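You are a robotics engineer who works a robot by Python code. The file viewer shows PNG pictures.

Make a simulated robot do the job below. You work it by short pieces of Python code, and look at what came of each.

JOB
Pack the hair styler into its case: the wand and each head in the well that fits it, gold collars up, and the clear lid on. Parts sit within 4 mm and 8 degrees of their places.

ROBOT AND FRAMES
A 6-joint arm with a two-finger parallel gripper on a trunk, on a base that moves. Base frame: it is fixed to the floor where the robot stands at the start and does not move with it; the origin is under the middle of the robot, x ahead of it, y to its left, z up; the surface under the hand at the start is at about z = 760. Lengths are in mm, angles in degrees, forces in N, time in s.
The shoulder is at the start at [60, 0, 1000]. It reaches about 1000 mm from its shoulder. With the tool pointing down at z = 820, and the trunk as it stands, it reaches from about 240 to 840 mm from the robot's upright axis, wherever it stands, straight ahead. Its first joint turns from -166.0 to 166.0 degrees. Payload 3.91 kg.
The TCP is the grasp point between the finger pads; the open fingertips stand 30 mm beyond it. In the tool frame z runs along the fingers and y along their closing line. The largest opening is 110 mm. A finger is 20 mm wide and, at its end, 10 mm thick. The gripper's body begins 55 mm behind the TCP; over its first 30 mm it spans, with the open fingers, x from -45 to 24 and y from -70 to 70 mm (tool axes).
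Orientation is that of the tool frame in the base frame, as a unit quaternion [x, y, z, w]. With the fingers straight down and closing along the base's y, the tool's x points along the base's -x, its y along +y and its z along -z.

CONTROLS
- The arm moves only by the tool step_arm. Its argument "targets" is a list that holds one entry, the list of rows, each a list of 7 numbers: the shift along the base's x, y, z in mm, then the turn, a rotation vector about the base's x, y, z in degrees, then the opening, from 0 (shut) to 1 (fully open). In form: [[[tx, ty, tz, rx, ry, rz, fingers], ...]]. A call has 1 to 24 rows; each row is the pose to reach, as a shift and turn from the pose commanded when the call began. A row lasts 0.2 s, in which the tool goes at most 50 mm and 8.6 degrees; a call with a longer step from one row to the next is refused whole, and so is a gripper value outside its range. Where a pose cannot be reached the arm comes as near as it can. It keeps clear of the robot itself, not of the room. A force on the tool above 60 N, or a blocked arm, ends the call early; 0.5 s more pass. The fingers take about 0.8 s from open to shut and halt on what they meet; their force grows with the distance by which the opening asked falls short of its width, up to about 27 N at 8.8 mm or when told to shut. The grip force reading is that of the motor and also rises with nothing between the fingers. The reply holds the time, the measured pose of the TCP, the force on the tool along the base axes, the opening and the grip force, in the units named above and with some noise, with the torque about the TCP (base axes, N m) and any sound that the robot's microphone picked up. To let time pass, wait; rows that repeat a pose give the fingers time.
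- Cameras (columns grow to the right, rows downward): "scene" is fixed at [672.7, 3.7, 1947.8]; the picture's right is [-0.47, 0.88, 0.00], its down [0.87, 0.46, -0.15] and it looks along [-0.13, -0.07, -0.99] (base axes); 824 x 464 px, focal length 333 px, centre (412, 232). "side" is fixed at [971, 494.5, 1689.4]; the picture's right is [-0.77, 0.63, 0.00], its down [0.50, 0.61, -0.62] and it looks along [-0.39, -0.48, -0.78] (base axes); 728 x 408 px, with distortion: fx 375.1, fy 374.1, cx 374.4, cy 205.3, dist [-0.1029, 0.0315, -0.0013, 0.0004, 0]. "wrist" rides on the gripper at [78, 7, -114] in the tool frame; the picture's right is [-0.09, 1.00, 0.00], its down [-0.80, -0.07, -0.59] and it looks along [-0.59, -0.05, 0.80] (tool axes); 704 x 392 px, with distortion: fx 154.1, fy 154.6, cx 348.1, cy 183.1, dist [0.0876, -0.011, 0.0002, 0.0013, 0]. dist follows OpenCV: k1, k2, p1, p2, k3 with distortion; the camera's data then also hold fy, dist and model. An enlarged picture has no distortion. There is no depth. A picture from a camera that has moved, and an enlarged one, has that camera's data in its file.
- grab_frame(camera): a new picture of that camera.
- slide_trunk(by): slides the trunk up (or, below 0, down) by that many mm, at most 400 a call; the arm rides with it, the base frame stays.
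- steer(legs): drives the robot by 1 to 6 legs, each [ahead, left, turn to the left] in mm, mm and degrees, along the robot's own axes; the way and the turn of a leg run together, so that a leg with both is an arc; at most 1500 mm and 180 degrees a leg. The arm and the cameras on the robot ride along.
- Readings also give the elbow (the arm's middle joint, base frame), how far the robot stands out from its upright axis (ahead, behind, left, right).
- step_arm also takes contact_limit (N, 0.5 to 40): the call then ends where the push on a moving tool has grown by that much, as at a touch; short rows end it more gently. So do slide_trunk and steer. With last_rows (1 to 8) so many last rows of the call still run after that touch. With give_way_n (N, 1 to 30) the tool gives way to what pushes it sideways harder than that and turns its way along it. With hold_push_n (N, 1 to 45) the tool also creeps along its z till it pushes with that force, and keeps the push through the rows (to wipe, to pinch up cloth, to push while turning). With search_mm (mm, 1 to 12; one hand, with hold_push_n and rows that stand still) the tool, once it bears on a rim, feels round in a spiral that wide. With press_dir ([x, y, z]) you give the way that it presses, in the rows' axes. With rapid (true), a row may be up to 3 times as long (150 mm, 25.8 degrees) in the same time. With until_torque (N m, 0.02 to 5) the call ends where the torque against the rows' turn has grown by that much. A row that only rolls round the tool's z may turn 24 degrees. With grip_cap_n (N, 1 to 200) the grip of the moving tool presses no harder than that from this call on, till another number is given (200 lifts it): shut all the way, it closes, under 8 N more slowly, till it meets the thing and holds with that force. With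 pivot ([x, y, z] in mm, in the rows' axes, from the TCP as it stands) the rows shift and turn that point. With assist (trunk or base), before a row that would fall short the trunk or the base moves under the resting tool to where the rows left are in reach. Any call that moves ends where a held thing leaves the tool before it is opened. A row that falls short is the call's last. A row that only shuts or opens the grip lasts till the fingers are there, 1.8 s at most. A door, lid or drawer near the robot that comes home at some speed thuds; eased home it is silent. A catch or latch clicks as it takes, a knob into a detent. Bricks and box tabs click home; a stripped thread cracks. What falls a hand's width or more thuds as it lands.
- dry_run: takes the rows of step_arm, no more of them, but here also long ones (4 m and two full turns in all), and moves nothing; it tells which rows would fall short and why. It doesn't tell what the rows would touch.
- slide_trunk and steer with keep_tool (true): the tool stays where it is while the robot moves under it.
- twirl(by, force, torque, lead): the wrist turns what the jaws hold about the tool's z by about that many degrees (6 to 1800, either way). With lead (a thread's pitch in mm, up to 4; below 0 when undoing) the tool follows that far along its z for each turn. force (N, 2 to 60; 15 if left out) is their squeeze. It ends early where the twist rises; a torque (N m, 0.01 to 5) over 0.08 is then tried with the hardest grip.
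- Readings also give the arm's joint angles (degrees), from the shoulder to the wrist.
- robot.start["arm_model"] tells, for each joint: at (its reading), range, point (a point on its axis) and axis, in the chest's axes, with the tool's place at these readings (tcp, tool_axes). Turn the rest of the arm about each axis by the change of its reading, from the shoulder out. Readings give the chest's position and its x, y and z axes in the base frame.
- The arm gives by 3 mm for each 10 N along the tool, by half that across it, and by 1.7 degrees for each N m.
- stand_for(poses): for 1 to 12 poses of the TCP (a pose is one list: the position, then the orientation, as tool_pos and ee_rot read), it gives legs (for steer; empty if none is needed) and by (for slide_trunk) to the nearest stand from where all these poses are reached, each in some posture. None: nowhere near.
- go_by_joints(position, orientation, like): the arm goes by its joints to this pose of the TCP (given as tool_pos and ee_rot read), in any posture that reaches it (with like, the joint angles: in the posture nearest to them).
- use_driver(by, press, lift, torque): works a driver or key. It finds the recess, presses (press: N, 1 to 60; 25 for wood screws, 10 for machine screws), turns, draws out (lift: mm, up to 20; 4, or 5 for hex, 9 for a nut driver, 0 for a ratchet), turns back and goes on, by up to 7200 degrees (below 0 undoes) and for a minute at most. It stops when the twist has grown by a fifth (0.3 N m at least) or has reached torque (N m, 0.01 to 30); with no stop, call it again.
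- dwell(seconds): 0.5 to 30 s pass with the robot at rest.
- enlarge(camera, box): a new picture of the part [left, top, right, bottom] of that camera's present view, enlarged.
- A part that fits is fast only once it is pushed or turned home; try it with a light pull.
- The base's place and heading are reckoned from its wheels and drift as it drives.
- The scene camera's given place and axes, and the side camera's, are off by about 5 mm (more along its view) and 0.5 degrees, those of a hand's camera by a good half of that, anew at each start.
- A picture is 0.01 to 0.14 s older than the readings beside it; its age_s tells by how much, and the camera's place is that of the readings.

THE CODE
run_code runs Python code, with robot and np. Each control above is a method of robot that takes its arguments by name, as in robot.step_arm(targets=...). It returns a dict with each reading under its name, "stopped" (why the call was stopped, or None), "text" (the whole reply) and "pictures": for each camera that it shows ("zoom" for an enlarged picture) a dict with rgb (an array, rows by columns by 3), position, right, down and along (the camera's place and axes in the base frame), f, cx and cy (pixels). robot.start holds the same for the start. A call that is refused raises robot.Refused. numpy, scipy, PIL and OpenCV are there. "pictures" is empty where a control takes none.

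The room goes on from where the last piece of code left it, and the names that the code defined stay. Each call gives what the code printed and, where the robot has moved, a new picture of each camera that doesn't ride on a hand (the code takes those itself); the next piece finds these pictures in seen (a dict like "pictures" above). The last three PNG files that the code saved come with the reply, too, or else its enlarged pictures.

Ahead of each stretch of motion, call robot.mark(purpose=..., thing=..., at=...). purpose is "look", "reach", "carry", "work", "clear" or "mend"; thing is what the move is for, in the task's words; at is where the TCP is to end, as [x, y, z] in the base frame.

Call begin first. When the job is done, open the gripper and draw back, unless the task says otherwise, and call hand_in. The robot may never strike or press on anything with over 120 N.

Request:
begin()

```text
The code runs in /workdir/runs/start0.
time_s: 0.0
tool_pos: [323.8, -363.2, 1073.4]
ee_rot: [0.001, 1.0, 0.001, 0.0]
wrist_force: [-0.3, 0.4, -1.2]
ft_torque: [-0.02, 0.0, 0.02]
finger_gap: 110.3
gripper_force: 0.0
joint angles: [45.6, 21.0, 0.0, 83.7, 0.0, 75.3, -45.6]
elbow: [134.7, -76.7, 1420.6]
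trunk travel left (down, up): [-415.0, 125.0]
robot x, y, heading: [0.6, -0.1, -0.1]
stands out: [423.0, 280.0, 280.0, 433.0]
chest position: [0.9, -1.0, 1000.4]
chest axes: [[1.0, 0.0, -0.0003], [0.0, 1.0, 0.001], [0.0003, -0.001, 1.0]]
at 0 s; pictures: scene, side
```

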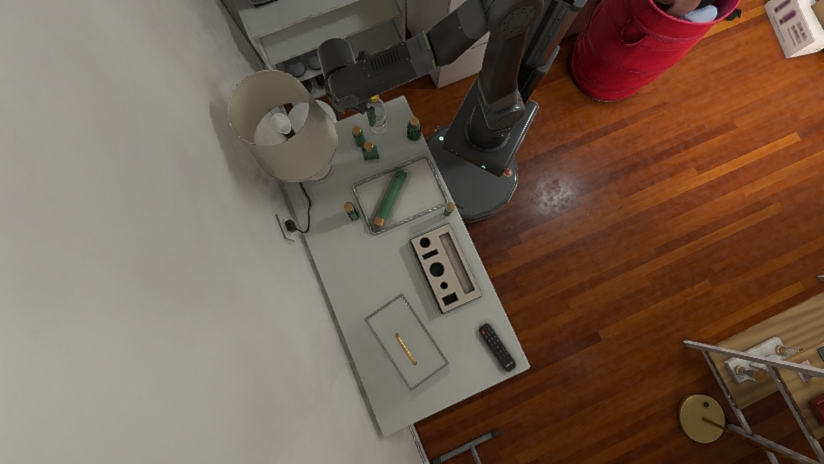

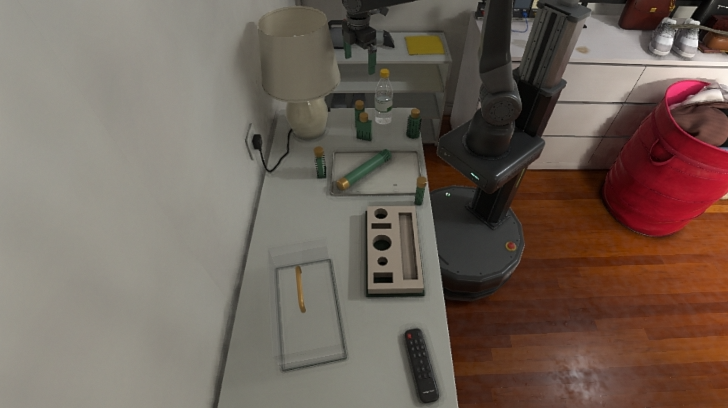

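```python
import numpy as np, cv2
from PIL import Image
print(robot.start.keys())
print(robot.start['arm_model'])
for k,v in robot.start['pictures'].items():
    print(k,{a:b for a,b in v.items() if a!='rgb'})
def save(p,name):
    Image.fromarray(p['rgb']).save(name)
z=robot.enlarge(camera='scene',box=[330,80,470,240]); s1=z['pictures']['zoom']; print({a:b for a,b in s1.items() if a!='rgb'}, s1['rgb'].shape); save(s1,'s1.png')
z=robot.enlarge(camera='scene',box=[390,210,500,325]); s2=z['pictures']['zoom']; save(s2,'s2.png')
z=robot.enlarge(camera='scene',box=[350,280,470,400]); s3=z['pictures']['zoom']; save(s3,'s3.png')
```

```text
dict_keys(['stopped', 'text', 'time_s', 'tool_pos', 'ee_rot', 'wrist_force', 'ft_torque', 'finger_gap', 'gripper_force', 'joint angles', 'elbow', 'trunk travel left (down, up)', 'robot x, y, heading', 'stands out', 'chest position', 'chest axes', 'pictures', 'arm_model'])
{'at': [45.6, 21.03, 0.0, 83.7, -0.01, 75.27, -45.58], 'range': [[-164.0, 164.0], [-84.0, 118.0], [0.0, 0.0], [2.0, 152.0], [-164.0, 164.0], [-115.0, 115.0], [-172.0, 172.0]], 'point': [[59.7, 0.8, -179.9], [59.7, 1.0, 0.1], [92.0, -31.9, 120.6], [134.8, -75.5, 419.5], [203.9, -146.1, 342.0], [323.1, -360.8, 280.0], [323.1, -360.9, 210.0]], 'axis': [[0.0003, -0.001, -1.0], [0.7144, 0.6997, -0.0005], [0.0, 0.0, 0.0], [0.7144, 0.6997, -0.0005], [0.6768, -0.6912, -0.2533], [0.7144, 0.6997, -0.0006], [0.0003, -0.0011, -1.0]], 'slides': [False, False, False, False, False, False, False], 'tcp': [323.2, -361.1, 75.0], 'tool_axes': [[-1.0, 0.0002, -0.0003], [0.0002, 1.0, -0.0011], [0.0003, -0.0011, -1.0]]}
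scene {'position': array([ 672.7,    3.7, 1947.8]), 'right': array([-0.469 ,  0.8832,  0.    ]), 'down': array([ 0.8733,  0.4638, -0.1489]), 'along': array([-0.1315, -0.0698, -0.9889]), 'f': 332.9, 'cx': 412.0, 'cy': 232.0, 'age_s': 0.11}
wrist {'position': array([ 245.3, -356.6, 1189.2]), 'right': array([0.0887, 0.9961, 0.0018]), 'down': array([ 0.8019, -0.0725,  0.593 ]), 'along': array([ 0.5909, -0.0511, -0.8052]), 'f': 154.1, 'cx': 348.1, 'cy': 183.1, 'fy': 154.6, 'dist': array([ 0.0876, -0.011 ,  0.0002,  0.0013,  0.    ]), 'model': 'radial', 'age_s': 0.018}
side {'position': array([ 971. ,  494.5, 1689.4]), 'right': array([-0.7732,  0.6342,  0.    ]), 'down': array([ 0.4964,  0.6053, -0.6222]), 'along': array([-0.3946, -0.4811, -0.7828]), 'f': 375.1, 'cx': 374.4, 'cy': 205.3, 'fy': 374.1, 'dist': array([-0.1029,  0.0315, -0.0013,  0.0004,  0.    ]), 'model': 'radial', 'age_s': 0.105}
{'position': array([ 672.7,    3.7, 1947.8]), 'right': array([-0.469 ,  0.8832,  0.    ]), 'down': array([ 0.8733,  0.4638, -0.1489]), 'along': array([-0.1315, -0.0698, -0.9889]), 'f': 965.3, 'cx': 446.8, 'cy': 440.8, 'age_s': 0.11} (464, 824, 3)
at 0 s; pictures: s1.png, s2.png, s3.png
```

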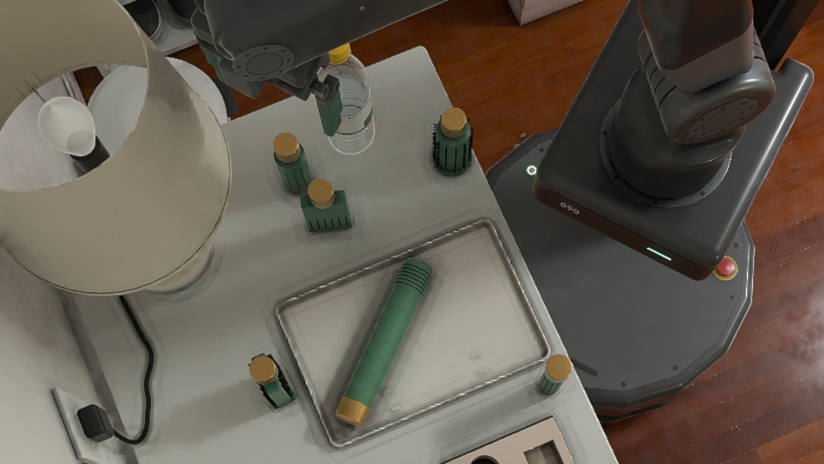

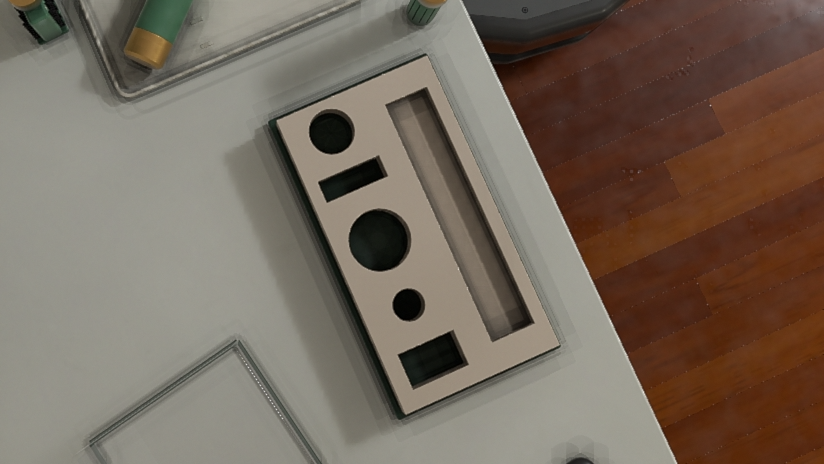

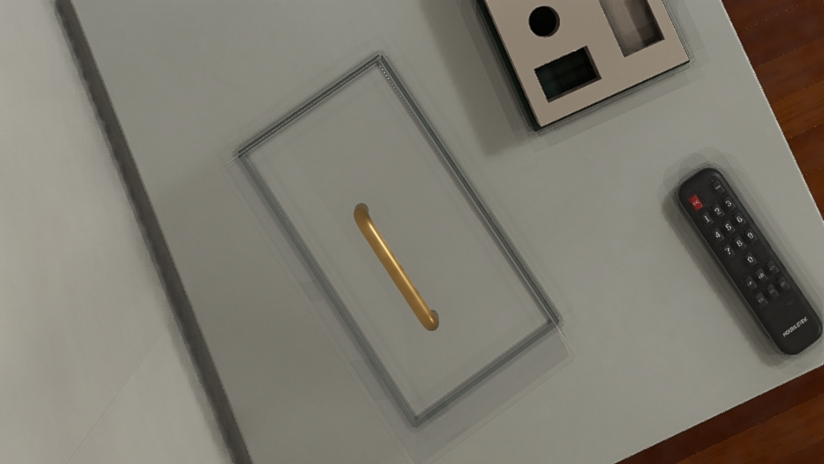

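```python
z=robot.enlarge(camera='side',box=[300,85,440,215]); d1=z['pictures']['zoom']; print({a:b for a,b in d1.items() if a!='rgb'}, d1['rgb'].shape); save(d1,'d1.png')
z=robot.enlarge(camera='side',box=[340,195,450,305]); d2=z['pictures']['zoom']; save(d2,'d2.png')
z=robot.enlarge(camera='side',box=[250,230,370,380]); d3=z['pictures']['zoom']; save(d3,'d3.png')
```

```text
{'position': array([ 971. ,  494.5, 1689.4]), 'right': array([-0.7732,  0.6342,  0.    ]), 'down': array([ 0.4964,  0.6053, -0.6222]), 'along': array([-0.3946, -0.4811, -0.7828]), 'f': 1160.7, 'cx': 377.9, 'cy': 378.2, 'age_s': 0.105} (409, 728, 3)
at 0 s; pictures: d1.png, d2.png, d3.png
```

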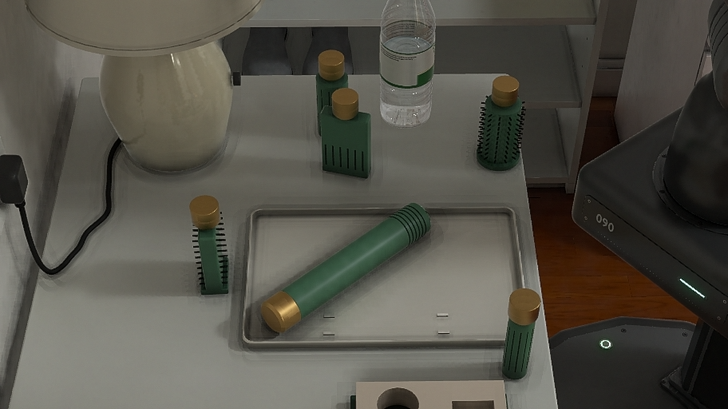

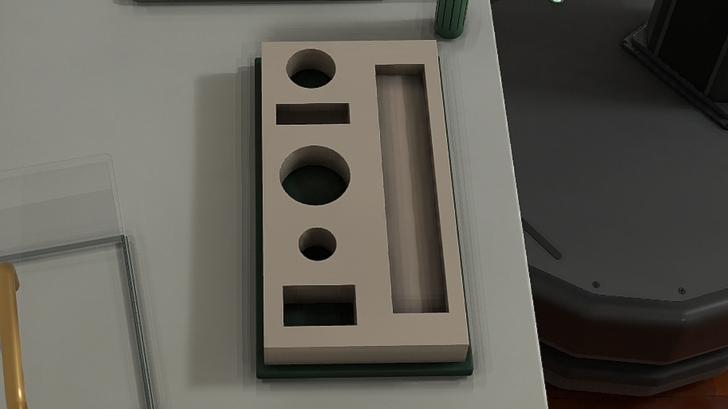

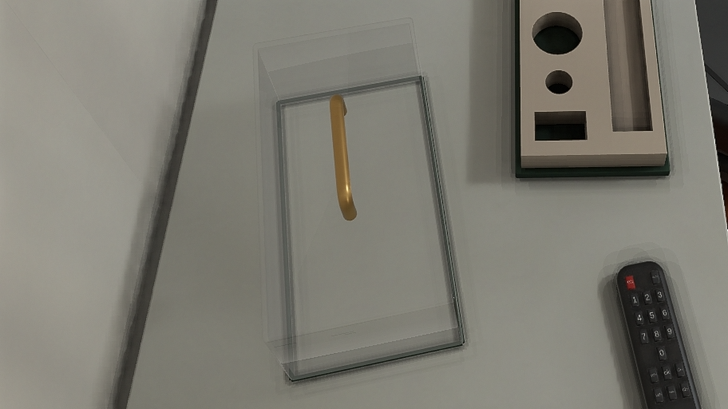

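```python
w0=robot.grab_frame(camera='wrist')['pictures']['wrist']; save(w0,'w0.png')
z=robot.enlarge(camera='wrist',box=[250,130,600,392]); w0z=z['pictures']['zoom']; save(w0z,'w0z.png')
print({a:b for a,b in w0z.items() if a!='rgb'})
```

```text
{'position': array([ 245.3, -356.6, 1189.2]), 'right': array([0.0887, 0.9961, 0.0018]), 'down': array([ 0.8019, -0.0725,  0.593 ]), 'along': array([ 0.5909, -0.0511, -0.8052]), 'f': 253.0, 'cx': 248.6, 'cy': 84.3, 'age_s': 0.018}
at 0 s; pictures: w0.png, w0z.png
```

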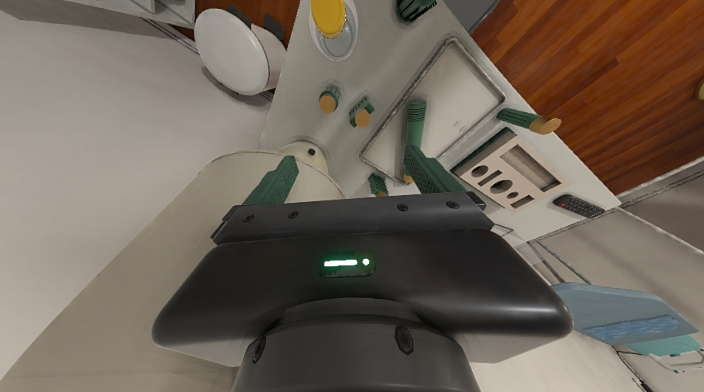

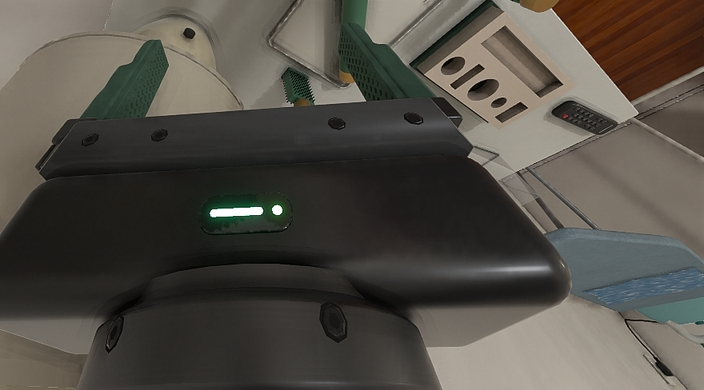

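```python
def Z(cam,cx,cy,k=6):
    W,H={'scene':(824,464),'side':(728,408),'wrist':(704,392)}[cam]
    w=W/k/2;h=H/k/2
    return robot.enlarge(camera=cam,box=[cx-w,cy-h,cx+w,cy+h])['pictures']['zoom']
def ray(p,u,v):
    if 'dist' in p and p.get('dist') is not None:
        K=np.array([[p['f'],0,p['cx']],[0,p.get('fy',p['f']),p['cy']],[0,0,1.]])
        xy=cv2.undistortPointsIter(np.array([[[u,v]]],float),K,np.array(p['dist'],float),None,None,(3,100,1e-9))[0,0]
    else: xy=((u-p['cx'])/p['f'],(v-p['cy'])/p.get('fy',p['f']))
    d=np.array(p['right'])*xy[0]+np.array(p['down'])*xy[1]+np.array(p['along'])
    return np.array(p['position'],float),d/np.linalg.norm(d)
def onz(p,u,v,z):
    o,d=ray(p,u,v); return o+d*(z-o[2])/d[2]
def proj(p,X):
    X=np.atleast_2d(np.array(X,float))-np.array(p['position'])
    x=X@np.array(p['right']);y=X@np.array(p['down']);z=X@np.array(p['along'])
    x=x/z;y=y/z
    if 'dist' in p and p.get('dist') is not None:
        k1,k2,p1,p2,k3=p['dist']; r2=x*x+y*y; c=1+k1*r2+k2*r2*r2+k3*r2**3
        x,y=x*c+2*p1*x*y+p2*(r2+2*x*x), y*c+p1*(r2+2*y*y)+2*p2*x*y
    return np.c_[p['f']*x+p['cx'],p.get('fy',p['f'])*y+p['cy']]
def tri(*obs):
    A=np.zeros((3,3));b=np.zeros(3);rs=[]
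    for p,u,v in obs:
        o,d=ray(p,u,v);M=np.eye(3)-np.outer(d,d);A+=M;b+=M@o;rs.append((o,M))
    X=np.linalg.solve(A,b)
    return X,[round(float(np.linalg.norm(M@(X-o))),1) for o,M in rs]
np.set_printoptions(precision=1,suppress=True)
a1=Z('scene',385,135);save(a1,'a1.png')
a2=Z('scene',400,200);save(a2,'a2.png')
a3=Z('scene',446,268,5);save(a3,'a3.png')
for p in(a1,a2,a3):print(p['f'],p['cx'],p['cy'])
```

```text
1995.4 573.9 813.5
1995.4 483.9 423.8
1664.3 242.0 52.0
at 0 s; pictures: a1.png, a2.png, a3.png
```

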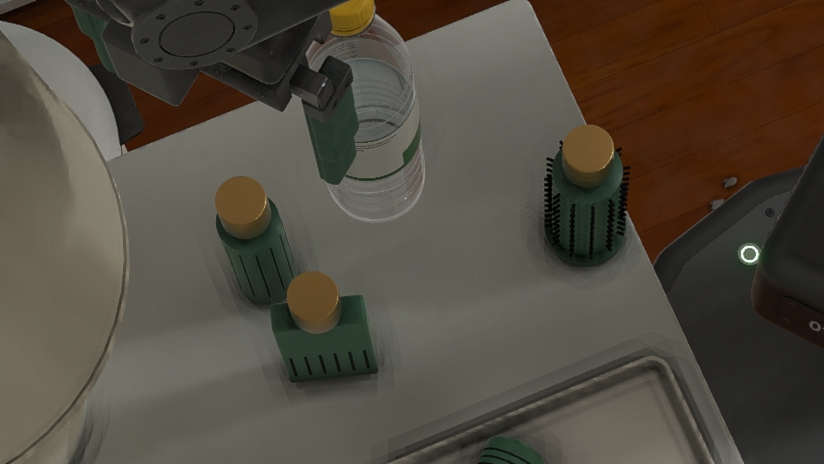

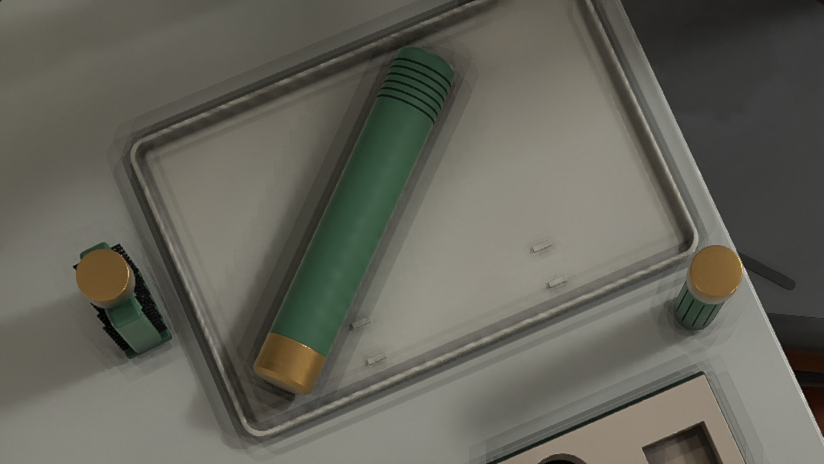

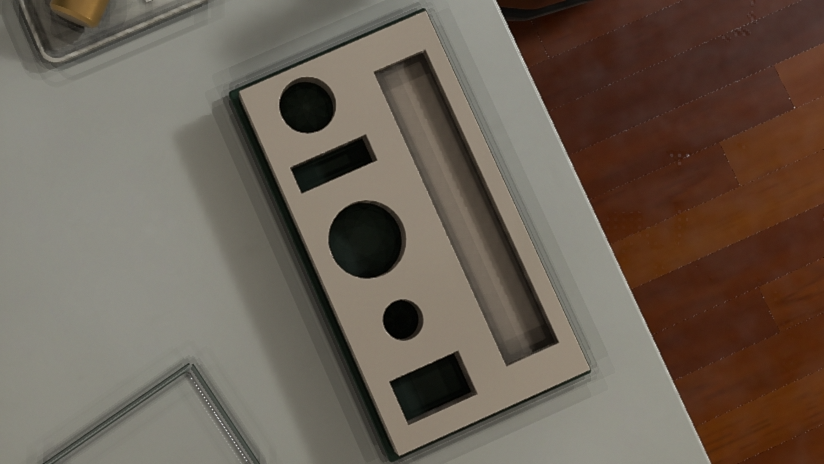

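```python
b1=Z('side',385,120);save(b1,'b1.png')
b2=Z('side',370,175);save(b2,'b2.png')
b3=Z('side',395,252,4);save(b3,'b3.png')
for p in(b1,b2,b3):print(p['f'],p['cx'],p['cy'])
```

```text
2204.2 300.6 711.5
2236.0 390.5 386.6
1474.6 281.0 16.9
at 0 s; pictures: b1.png, b2.png, b3.png
```

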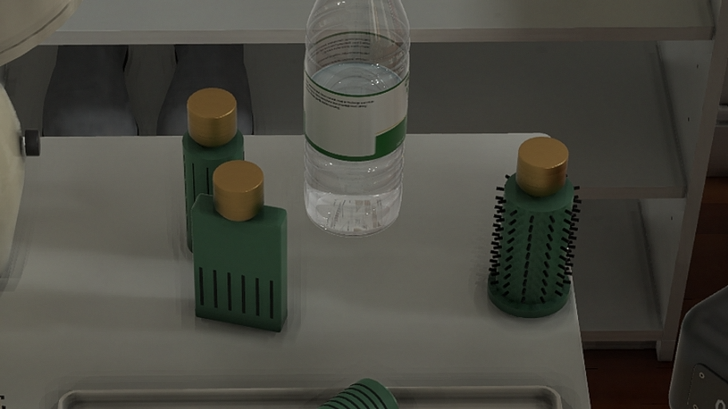

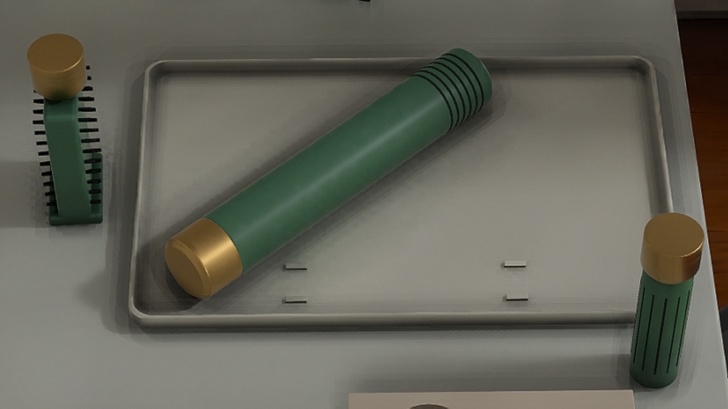

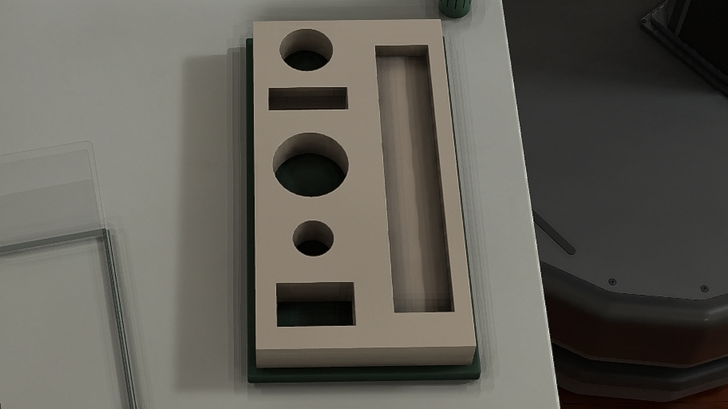

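```python
H={}
for n,o in dict(A=[(a1,241,200),(b1,211.5,103)],B=[(a1,313.5,295),(b1,238,176)],C=[(a1,588,149),(b1,543,153)],D=[(a2,103,275),(b2,56,52)],E=[(a2,715,270),(b2,673,234)]).items():
    H[n]=tri(*o);print(n,H[n])
cs=[((239,91),(253,21.5)),((426,11),(441,19)),((590,372),(476,346)),((399,456),(256,349)),
((374.5,72),(375,45.5)),((426,50),(428,45)),((558,343),(454,312)),((506,366),(394,312.5)),
((291,168),(268.5,88)),((366,135),(347,87)),((377,160),(348,109)),((302,193),(268.5,110)),
((389,382),(276,283)),((458,351),(354,282)),((477,393),(356,325)),((408,424),(276.5,326.5)),
((307.5,105),(306,50)),((367,239.5),(311,164.5)),((403,319.5),(313,238))]
CP=[]
for a,b in cs:
    X,e=tri((a3,*a),(b3,*b));print(X,e);CP.append(X)
```

```text
A (array([ 305.2, -404.8,  874.6]), [1.6, 1.6])
B (array([ 335.3, -340.9,  873.5]), [1.6, 1.6])
C (array([ 183.1, -244.2,  872.9]), [2.9, 2.9])
D (array([ 553.7, -295.8,  872.4]), [1.4, 1.4])
E (array([390.2,   2.1, 867.8]), [3.4, 3.4])
[542.9 -65.2 797.3] [2.4, 2.4]
[430.8  24.9 798.2] [3.5, 3.5]
[599.5 237.6 794. ] [4.1, 4.1]
[711.2 147.4 792.2] [2.8, 2.8]
[486.7  12.4 798.5] [2.8, 2.8]
[455.7  37.3 798.5] [3.2, 3.2]
[592.3 209.9 791.6] [3.8, 3.8]
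[623.3 185.  791.7] [3.2, 3.2]
[573.6  -8.2 797.9] [2.3, 2.3]
[528.3  27.5 797.5] [3.0, 3.0]
[540.   42.2 795.9] [3.0, 3.0]
[585.3   6.4 796.3] [2.1, 2.1]
[670.7 118.7 793.6] [2.7, 2.7]
[629.6 151.3 793.2] [3.3, 3.3]
[648.8 175.6 791.2] [3.2, 3.2]
[689.8 143.1 790.9] [2.5, 2.5]
[529.1 -18.3 797.1] [2.6, 2.6]
[591.8  61.4 794.7] [3.1, 3.1]
[628.8 108.  793.6] [2.7, 2.7]
at 0 s; pictures: none, as the robot has not moved
```

```python
c1=Z('wrist',350,110,5);save(c1,'c1.png')
c2=Z('wrist',505,160,4);save(c2,'c2.png')
c3=Z('wrist',350,165,3);save(c3,'c3.png')
for p in(c1,c2,c3):print(p['f'],p['cx'],p['cy'],p['position'],p['right'],p['along'])
print(repr(c1['right'].tolist()), c1['position'].tolist())
r=robot.grab_frame(camera='wrist');print(r.keys());print(r['text'])
```

```text
786.7 343.3 554.2 [ 245.3 -356.6 1189.2] [0.1 1.  0. ] [ 0.6 -0.1 -0.8]
634.6 -229.1 286.2 [ 245.3 -356.6 1189.2] [0.1 1.  0. ] [ 0.6 -0.1 -0.8]
470.5 347.7 247.8 [ 245.3 -356.6 1189.2] [0.1 1.  0. ] [ 0.6 -0.1 -0.8]
[0.0887, 0.9961, 0.0018] [245.3, -356.6, 1189.2]
dict_keys(['stopped', 'text', 'taken', 'pictures'])
taken
at 0 s; pictures: c1.png, c2.png, c3.png
```

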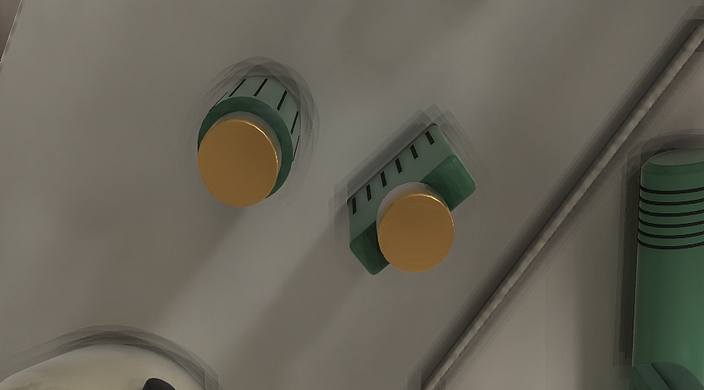

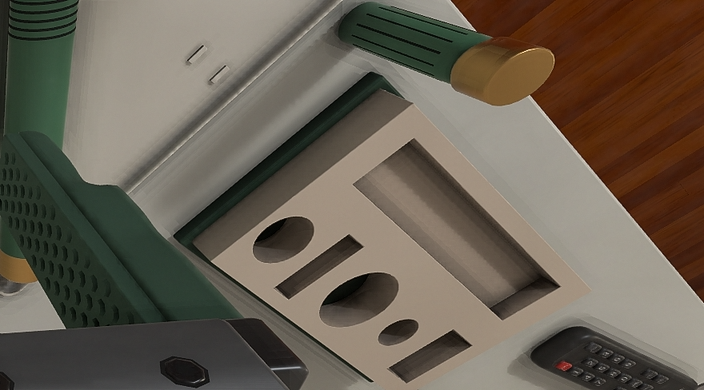

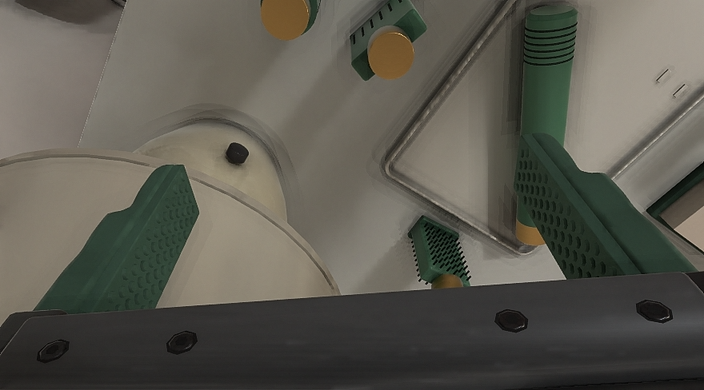

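```python
from scipy.optimize import least_squares
from scipy.spatial.transform import Rotation as Rot
for p in (s1,s2,s3,a1,a2,a3):p['cam']='scene'
for p in (d1,d2,d3,b1,b2,b3):p['cam']='side'
for p in (c1,c2,c3,w0z):p['cam']='wrist'
def fix(p,par):
    q=dict(p);M=np.c_[p['right'],p['down'],p['along']]
    U,_,Vt=np.linalg.svd(M);M=U@Vt
    q['position']=np.array(p['position'])+M@par[:3]
    M=M@Rot.from_rotvec(np.radians(par[3:6])).as_matrix()
    q['right'],q['down'],q['along']=M.T
    return q
def subpix(p,u,v,w=4):
    g=cv2.cvtColor(p['rgb'],cv2.COLOR_RGB2GRAY).astype(np.float32)
    c=np.array([[[u-.5,v-.5]]],np.float32)
    cv2.cornerSubPix(g,c,(w,w),(-1,-1),(3,50,.001))
    c=c[0,0]+.5
    return tuple(c) if np.hypot(c[0]-u,c[1]-v)<2 else (u,v)
wc=[(211,262),(413,103),(591,291),None,(353,184),(413,138),(560,287),(501,321),(275,288),(349,234),(364,245),(288,300),(389,367),(453,329),(472,345),(406,383)]
PTS={}
for i in range(16):
    o=[(a3,*subpix(a3,*cs[i][0])),(b3,*subpix(b3,*cs[i][1]))]
    if wc[i]:o.append((c2,*subpix(c2,*wc[i])))
    PTS['k%d'%i]=o
PTS['hA']=[(a1,241,200),(b1,211.5,103),(c1,238,163)]
PTS['hB']=[(a1,313.5,295),(b1,238,176),(c1,416,232)]
PTS['hC']=[(a1,588,149),(b1,543,153)]
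PTS['hD']=[(a2,103,275),(b2,56,52)]
PTS['hE']=[(a2,715,270),(b2,673,234),(c2,520,76)]
PTS['t1']=[(a2,541,247),(b2,515,264),(c2,196,55)]
PTS['t2']=[(a2,557,283),(b2,517,297),(c2,218,75)]
PTS['t3']=[(a2,360,323),(b2,296,267)]
PTS['t4']=[(a2,376,359),(b2,295,299)]
PTS['rem']=[(s3,696,202),(d3,630,283),(c2,565,366)]
def BA(PTS,verbose=True):
    names=list(PTS);cams=['scene','side','wrist']
    X0=np.array([tri(*PTS[n])[0] for n in names])
    sig={'scene':[4,4,7,.4,.4,.4],'side':[4,4,7,.4,.4,.4],'wrist':[2.2,2.2,3,.25,.25,.25]}
    def res(x):
        C=dict(zip(cams,x[:18].reshape(3,6)));X=x[18:].reshape(-1,3);r=[]
        cache={}
        for n,P in zip(names,X):
            for p,u,v in PTS[n]:
                if id(p) not in cache: cache[id(p)]=fix(p,C[p['cam']])
                r+=list((proj(cache[id(p)],P)[0]-[u,v])/0.8)
        for c in cams:r+=list(C[c]/sig[c])
        for g,s in(('k',.1),('t',.3)):
            z=np.array([P[2] for n,P in zip(names,X) if n[0]==g]);r+=list((z-z.mean())/s)
        return np.array(r)
    s=least_squares(res,np.r_[np.zeros(18),X0.ravel()],loss='soft_l1')
    C=dict(zip(cams,s.x[:18].reshape(3,6)));X=dict(zip(names,s.x[18:].reshape(-1,3)))
    cov=np.linalg.inv(s.jac.T@s.jac);sd=np.sqrt(np.diag(cov))
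    if verbose:
        for i,c in enumerate(cams):print(c,np.round(C[c],2).tolist(),np.round(sd[6*i:6*i+6],2).tolist())
        for i,n in enumerate(names):print(n,X[n],sd[18+3*i:21+3*i],[np.round(proj(fix(p,C[p['cam']]),X[n])[0]-[u,v],1).tolist() for p,u,v in PTS[n]])
    return C,X
CAL,XP=BA(PTS)
```

```text
scene [0.41, 0.07, -7.24, 0.02, 0.58, -0.06] [3.43, 3.26, 5.39, 0.17, 0.2, 0.21]
side [3.86, -0.48, 3.67, -0.16, 0.12, 0.1] [4.19, 3.36, 6.48, 0.18, 0.18, 0.22]
wrist [-0.38, 0.51, 1.63, 0.11, -0.0, 0.39] [2.17, 2.22, 3.08, 0.14, 0.15, 0.2]
k0 [539.2 -55.7 800.5] [2.9 2.6 3.7] [[-0.1, 0.8], [0.0, -0.3], [-0.0, -0.8]]
k1 [427.2  33.9 800.5] [2.8 2.8 3.7] [[-0.3, 1.3], [0.2, -0.3], [-0.1, -0.5]]
k2 [596.1 246.2 800.5] [3.3 3.8 3.7] [[0.1, -2.3], [-1.3, 0.7], [0.5, 0.2]]
k3 [708.3 157.2 800.5] [3.5 3.5 3.7] [[-0.4, -0.4], [0.2, 0.7]]
k4 [483.3  21.3 800.5] [2.8 2.8 3.7] [[-0.1, 0.0], [-0.2, 0.0], [0.2, -0.1]]
k5 [452.2  46.3 800.5] [2.8 2.9 3.7] [[-0.0, -0.2], [-0.1, 0.2], [0.1, 0.1]]
k6 [589.7 219.5 800.5] [3.2 3.6 3.7] [[0.2, 0.4], [-0.1, -0.3], [-0.1, -0.2]]
k7 [621.  194.8 800.5] [3.3 3.5 3.7] [[-0.2, 0.3], [0.0, -0.2], [0.1, -0.2]]
k8 [569.9   1.1 800.5] [2.9 2.8 3.7] [[0.3, -0.6], [0.2, 0.4], [-0.3, 0.9]]
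k9 [524.7  36.6 800.5] [2.9 2.9 3.7] [[-0.1, 0.1], [-0.1, -0.3], [0.2, 0.1]]
k10 [537.   52.  800.5] [2.9 2.9 3.7] [[0.0, 0.1], [-0.0, -0.0], [-0.1, -0.2]]
k11 [582.2  16.3 800.5] [3.  2.8 3.7] [[-0.3, 0.1], [0.2, 0.1], [0.0, -0.1]]
k12 [667.6 128.6 800.5] [3.3 3.3 3.7] [[0.0, -0.2], [0.3, 0.2], [-0.3, 0.3]]
k13 [627.1 160.5 800.5] [3.2 3.4 3.7] [[-0.0, 0.0], [-0.2, -0.2], [0.3, 0.1]]
k14 [646.9 185.4 800.5] [3.3 3.5 3.7] [[-0.1, 0.2], [0.1, -0.2], [0.1, -0.0]]
k15 [687.2 153.4 800.5] [3.4 3.4 3.7] [[-0.1, 0.1], [0.1, -0.1], [0.0, 0.1]]
hA [ 298.1 -399.1  869.4] [2.7 2.4 4.1] [[-0.0, 0.3], [0.3, -0.1], [-0.1, 0.1]]
hB [ 328.7 -334.7  869. ] [2.6 2.3 3.8] [[-0.5, 0.2], [0.5, -0.0], [0.0, 0.0]]
hC [ 175.  -238.1  867.7] [3.  2.4 4.2] [[-0.2, 0.1], [0.2, -0.0]]
hD [ 549.1 -287.7  871.3] [2.8 2.4 3.8] [[0.3, -0.2], [-0.3, 0.0]]
hE [386.1  11.2 869.3] [2.6 2.7 3.5] [[1.1, 0.1], [0.6, -0.6], [-0.8, 0.5]]
t1 [396.  -89.2 765.7] [2.7 2.5 4. ] [[0.1, -0.4], [-0.8, 0.2], [0.4, -0.1]]
t2 [411.  -70.5 765.7] [2.7 2.6 4. ] [[-0.0, -1.0], [-0.7, 0.4], [0.6, 0.0]]
t3 [ 489.7 -164.   765.7] [2.7 2.5 4. ] [[0.4, -0.0], [-0.3, -0.2]]
t4 [ 504.7 -145.3  765.8] [2.8 2.5 4. ] [[-0.3, -0.5], [0.1, 0.8]]
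rem [703.1 311.5 778.9] [3.7 4.3 4. ] [[0.6, 0.8], [0.6, -1.0], [-0.6, 0.1]]
at 0 s; pictures: none, as the robot has not moved
```

```python
def F(p): return fix(p,CAL[p['cam']])
ex=XP['k6']-XP['k5']+XP['k7']-XP['k4']+XP['k3']-XP['k0']+XP['k2']-XP['k1'];ex[2]=0;ex/=np.linalg.norm(ex)
ang=np.degrees(np.arctan2(ex[1],ex[0]));ey=np.array([-ex[1],ex[0],0]);C0=np.mean([XP['k%d'%i] for i in range(4)],0)
print('case angle',ang,'centre',C0)
for i in range(16):
    d=XP['k%d'%i]-C0;print(i,round(d@ex,1),round(d@ey,1))
def ortho(p,C,ex,ey,w,h,s=4):
    U,V=np.meshgrid((np.arange(int(w*s))+.5)/s-w/2,h/2-(np.arange(int(h*s))+.5)/s)
    P=np.array(C)+U[...,None]*ex+V[...,None]*ey
    uv=proj(p,P.reshape(-1,3)).reshape(*U.shape,2).astype(np.float32)-.5
    return cv2.remap(p['rgb'],uv[...,0],uv[...,1],cv2.INTER_CUBIC)
o1=ortho(F(a3),C0,ex,ey,300,170,4);o2=ortho(F(b3),C0,ex,ey,300,170,4)
Image.fromarray(o1).save('o1.png');Image.fromarray(o2).save('o2.png')
```

```text
case angle 51.52570220443811 centre [567.7  95.4 800.5]
0 -136.0 -71.7
1 -135.5 71.7
2 135.7 71.6
3 135.8 -71.6
4 -110.5 20.0
5 -110.3 59.9
6 110.9 60.0
7 111.0 20.1
8 -72.4 -60.4
9 -72.8 -2.9
10 -53.1 -2.9
11 -52.9 -60.6
12 88.1 -57.6
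13 87.9 -5.9
14 119.7 -5.9
15 119.8 -57.5
at 0 s; pictures: o1.png, o2.png
```

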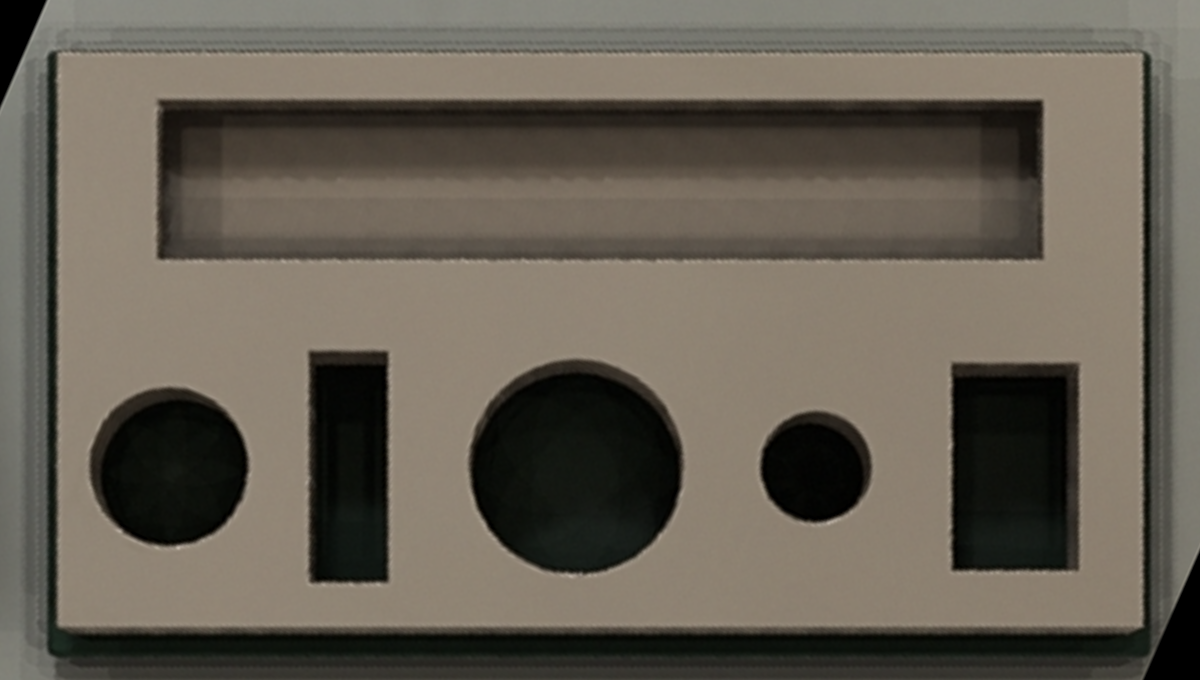

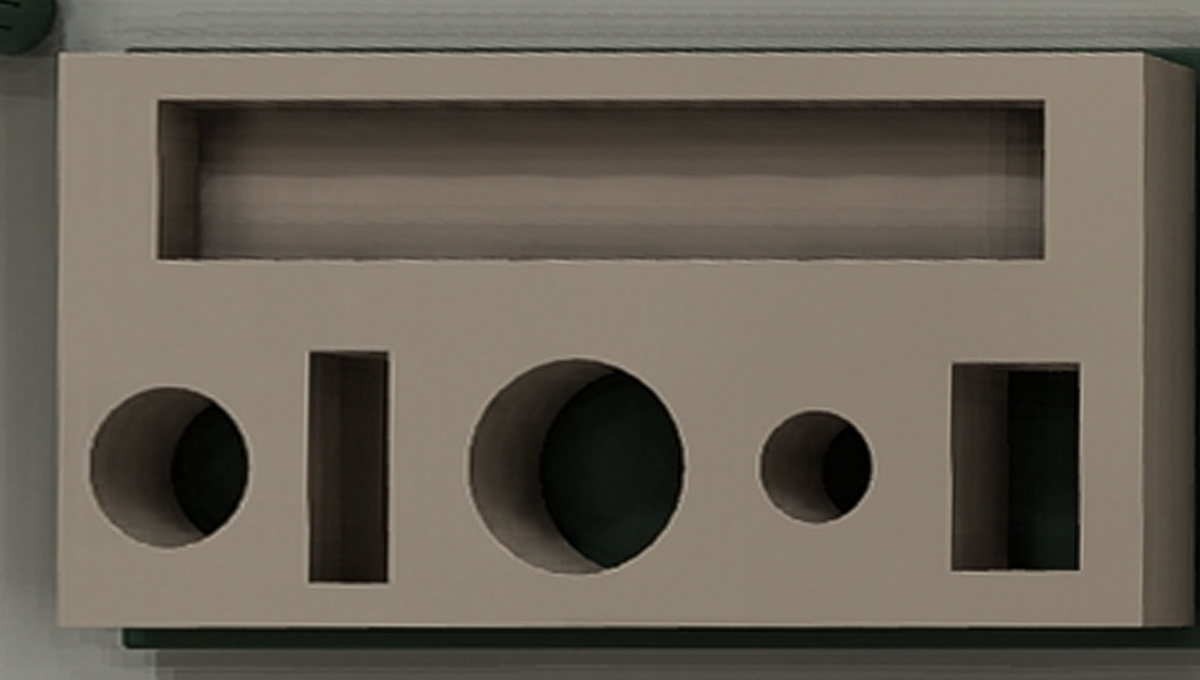

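```python
def T(*o): return tri(*[(F(p),u,v) for p,u,v in o])
def crop(p,u,v,w,h,k,name=None):
    im=Image.fromarray(p['rgb']).crop((u-w,v-h,u+w,v+h)).resize((2*w*k,2*h*k),Image.BICUBIC)
    im=Image.fromarray((255*(np.array(im)/255.)**0.65).astype(np.uint8))
    if name: im.save(name)
    return im
def side_by(ims,name):
    W=sum(i.width for i in ims);Hh=max(i.height for i in ims);o=Image.new('RGB',(W,Hh));x=0
    for i in ims:o.paste(i,(x,0));x+=i.width
    o.save(name)
side_by([crop(a1,320,320,70,80,4),crop(b1,240,245,65,95,4),crop(c1,412,200,80,85,4)],'hB.png')
c4=Z('wrist',380,180,6);c4['cam']='wrist';save(c4,'c4.png')
side_by([crop(a2,120,300,65,70,4),crop(b2,70,130,60,105,4)],'hD.png')
```

```text
at 0 s; pictures: hB.png, c4.png, hD.png
```

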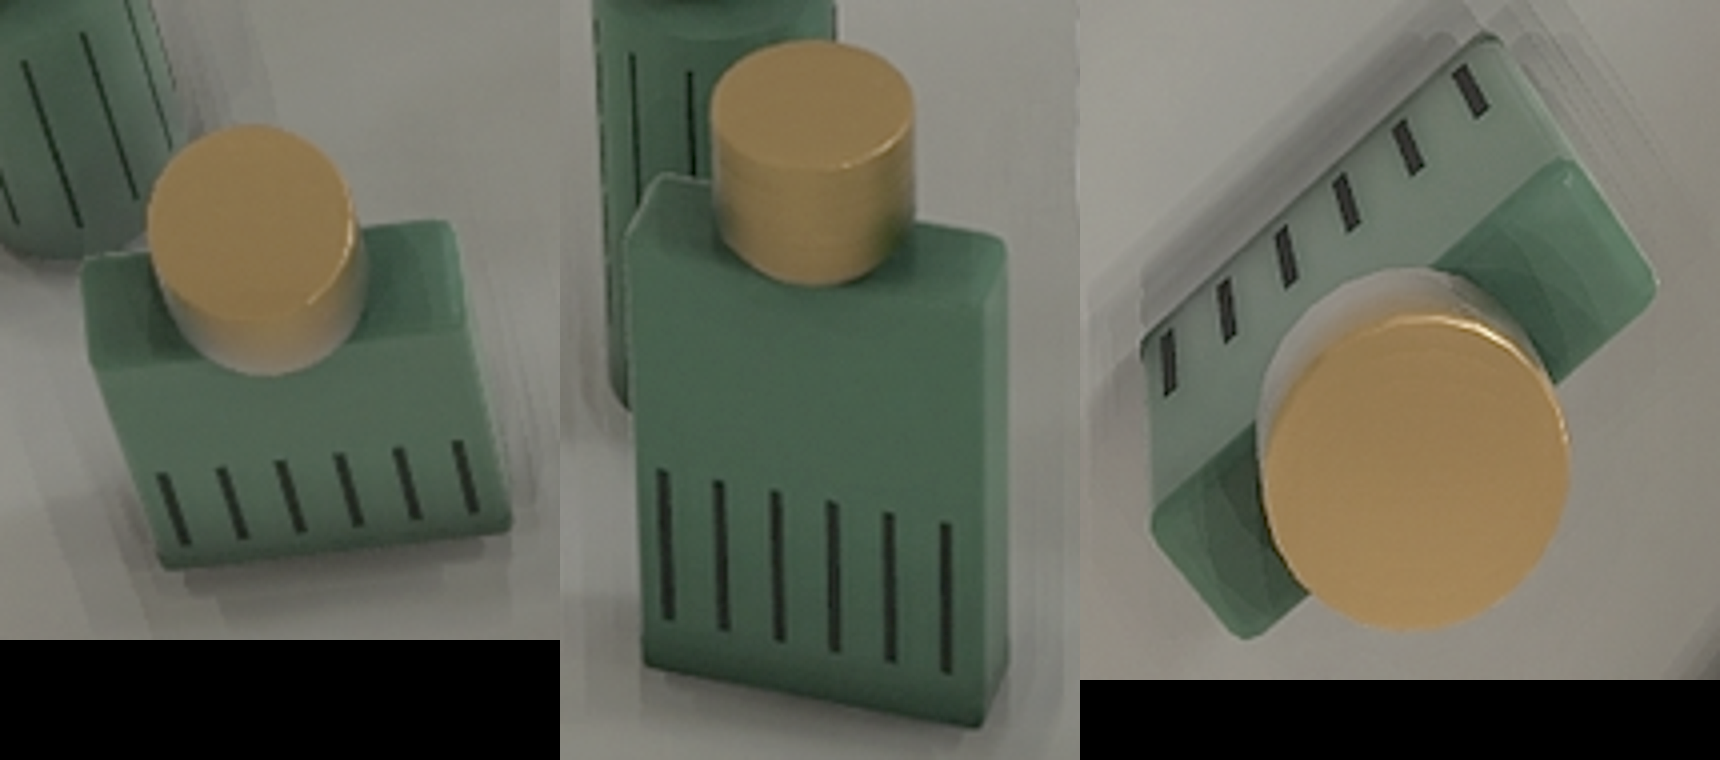

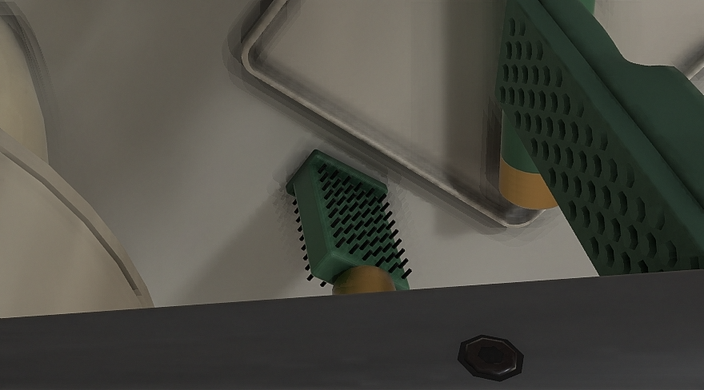

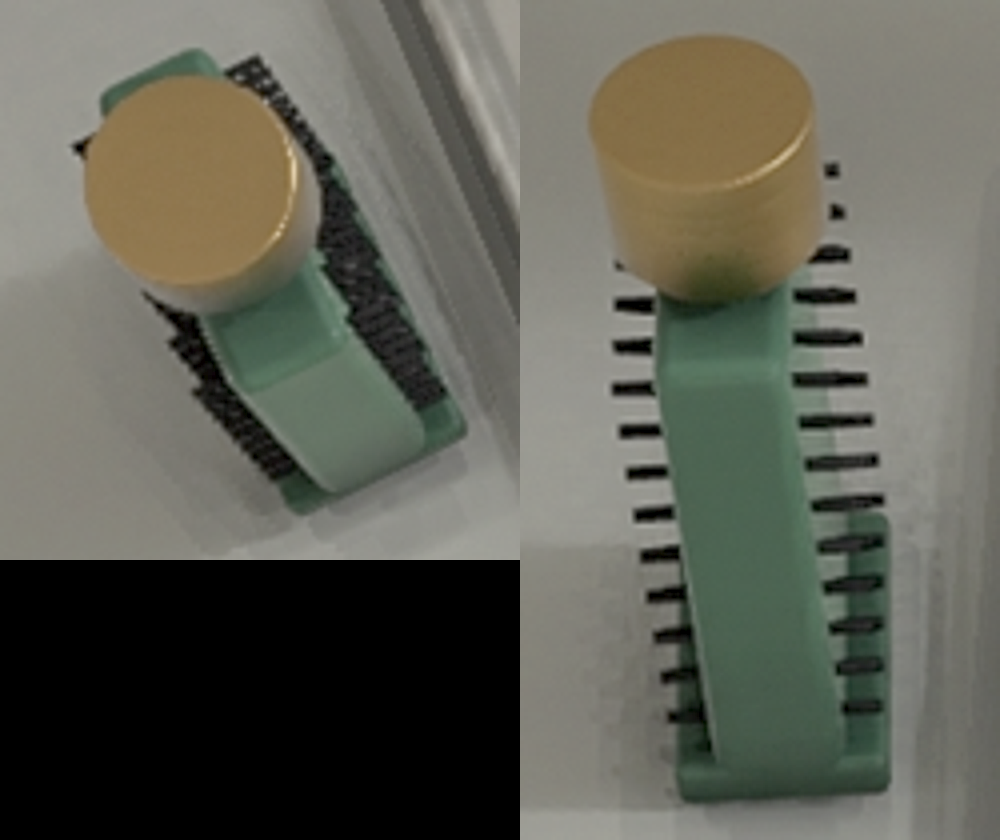

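```python
Bq=[T((a1,270,304.5),(b1,198.75,193),(c1,349,245.5)),T((a1,363,294.5),(b1,286,208.75),(c1,453,153)),T((a1,366,321),(b1,282.5,226),(c1,477.75,187)),T((a1,273,332),(b1,191,209.5),(c1,374,276))]
for q in Bq:print(q)
Bq=np.array([q[0] for q in Bq]);print(Bq.mean(0),[np.linalg.norm(Bq[i]-Bq[i-1]).round(1) for i in range(4)])
d=Bq[1]-Bq[0]+Bq[2]-Bq[3];print('B long ang',np.degrees(np.arctan2(d[1],d[0])))
print(T((a1,291,383),(b1,196,317)),T((a1,378.5,372.5),(b1,280.5,332.5)))
# D base corners
print('D',T((a2,55+300/4,230+517/4),(b2,10+(680-520)/4,25+803/4)),T((a2,55+470/4,230+435/4),(b2,10+(890-520)/4,25+792/4)))
for u,v in[(316,149),(286,188),(387,185)]:print(onz(F(c4),u,v,766))
print(onz(F(b2),10+(888-520)/4,25+512/4,766))
# diameters
def dia(p,uv1,uv2,z):return np.linalg.norm(onz(F(p),*uv1,z)-onz(F(p),*uv2,z))
print('collar',dia(a2,(77,275),(129,275),870),dia(b2,(27.5,54),(84,54),870))
print('A',dia(b1,(183,145),(244,145),846),'C',dia(b1,(488,293),(570,293),765),'E',dia(b2,(630,372),(677,372),762))
e1=Z('scene',406,342,4);e1['cam']='scene';save(e1,'e1.png')
e2=Z('side',308,310,2.8);e2['cam']='side'
e3=Z('side',303,275,6);e3['cam']='side';e4=Z('side',310,345,6);e4['cam']='side'
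def gam(p,name,g=.8,lo=60,hi=160):
    Image.fromarray((255*np.clip((p['rgb']-lo*1.)/(hi-lo),0,1)).astype(np.uint8)).save(name)
gam(e1,'e1.png');gam(e3,'e3.png');gam(e4,'e4.png')
```

```text
(array([ 337.9, -361.6,  844.7]), [0.1, 0.4, 0.4])
(array([ 306.8, -317.2,  844.5]), [0.4, 0.4, 0.2])
(array([ 319.6, -307.1,  844.6]), [0.6, 1.1, 0.5])
(array([ 351.5, -351.9,  845.1]), [0.3, 0.3, 0.4])
[ 328.9 -334.4  844.7] [np.float64(16.7), np.float64(54.2), np.float64(16.3), np.float64(54.9)]
B long ang 125.2574288400139
(array([ 351.4, -352.5,  761.1]), [0.0, 0.0]) (array([ 319.8, -307.7,  761.3]), [0.1, 0.1])
D (array([ 575. , -277. ,  762.9]), [0.4, 0.4]) (array([ 551.5, -260.3,  762.9]), [0.0, 0.0])
[ 520.2 -300.4  766. ]
[ 544.2 -316.9  766. ]
[ 547.6 -261.3  766. ]
[ 522.  -302.5  766. ]
collar 28.807813142167447 29.803561539947793
A 37.2136873453901 C 51.43218679507449 E 24.90891805608612
at 0 s; pictures: e1.png, e3.png, e4.png
```

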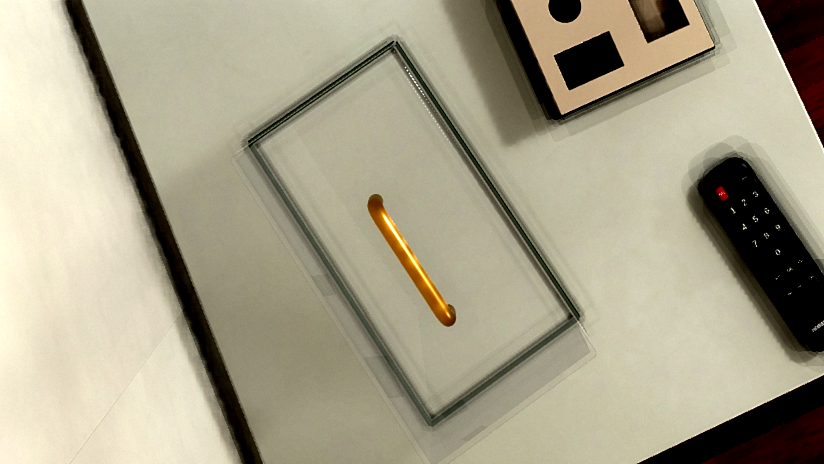

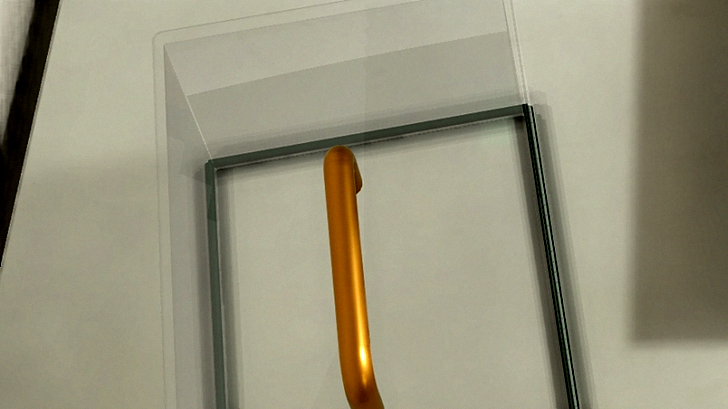

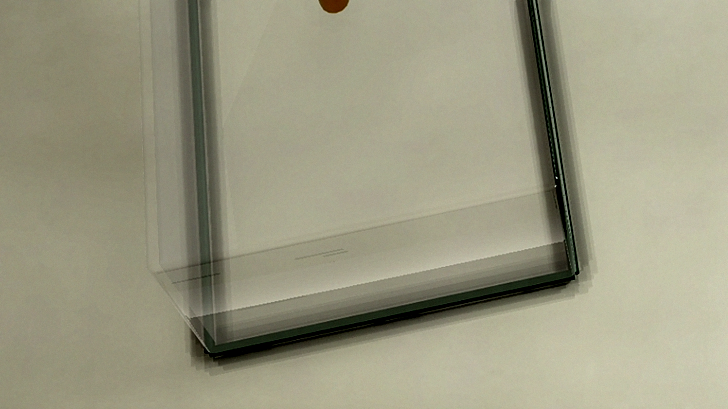

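```python
L=[T((e1,395,40),(e3,532,104)),T((e1,247,143),(e3,205,163)),T((e1,432,428),(e4,211,358)),T((e1,582,318),(e4,575,283))]
for q in L:print(q)
L=np.array([q[0] for q in L]);print(L.mean(0),[np.linalg.norm(L[i]-L[i-1]).round(1) for i in range(4)])
d=L[3]-L[0]+L[2]-L[1];print('lid ang',np.degrees(np.arctan2(d[1],d[0])))
print('top corner',T((e1,233,153),(e3,152,33)),T((e1,597,355),(e4,560,182)))
print('handle',T((e1,375,205),(e3,338,160)), T((e1,376,200),(e3,350,183)), T((e1,450,311),(e4,334,0)))
from scipy.ndimage import map_coordinates
def draw(p,curves,name=None,k=2,col=(255,0,0)):
    im=cv2.resize((255*(p['rgb']/255.)**.75).astype(np.uint8),None,fx=k,fy=k,interpolation=cv2.INTER_CUBIC)
    for c in curves:
        uv=proj(p,c)*k-.5
        cv2.polylines(im,[np.round(uv*16).astype(np.int32)],False,col,1,cv2.LINE_AA,4)
    if name:Image.fromarray(im).save(name)
    return im
def circ(c,r,n=(0,0,1),N=72):
    n=np.array(n,float);n/=np.linalg.norm(n);a=np.cross(n,[0,0,1.]) if abs(n[2])<.9 else np.cross(n,[0,1.,0]);a/=np.linalg.norm(a);b=np.cross(n,a)
    t=np.linspace(0,2*np.pi,N+1)[:,None];return np.array(c)+r*(np.cos(t)*a+np.sin(t)*b)
def cylsil(p,P0,P1,r):
    ax=(P1-P0)/np.linalg.norm(P1-P0);w=p['position']-P0;w=w-(w@ax)*ax;D=np.linalg.norm(w);w/=D;s=np.cross(ax,w);c=r/D
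    return [np.array([P0,P1])+r*(c*w+sg*np.sqrt(1-c*c)*s) for sg in(1,-1)]
W0=T((a2,281,379),(b2,185,270));print(W0);W0=W0[0]
W1=onz(F(a2),428,58,W0[2]);print(W1,np.linalg.norm(W1-W0))
for p,n in((a2,'o1.png'),(b2,'o2.png'),(c3,'o3.png')):
    draw(F(p),cylsil(F(p),W0,W1,18.5)+[circ(W0,18.5,W1-W0),circ(W1,18.5,W1-W0)],n)
```

```text
(array([720.5,   2.8, 764. ]), [0.3, 0.3])
(array([858.8, -69.5, 764.2]), [0.3, 0.3])
(array([989.7, 182.6, 763.8]), [0.3, 0.3])
(array([853.7, 254.5, 759.9]), [1.4, 1.4])
[855.7  92.6 763. ] [np.float64(284.8), np.float64(156.0), np.float64(284.0), np.float64(153.9)]
lid ang 62.33477290920887
top corner (array([855.3, -69.5, 877.3]), [2.8, 2.8]) (array([852.5, 252.3, 882.1]), [0.5, 0.5])
handle (array([832.3,  47.8, 901.5]), [0.6, 0.6]) (array([831.2,  47.8, 880.6]), [0.1, 0.1]) (array([878.2, 137. , 880.7]), [0.9, 0.9])
(array([ 545.1, -187.5,  782.7]), [0.8, 0.8])
[ 327.9 -203.8  782.7] 217.8347076081534
at 0 s; pictures: o1.png, o2.png, o3.png
```

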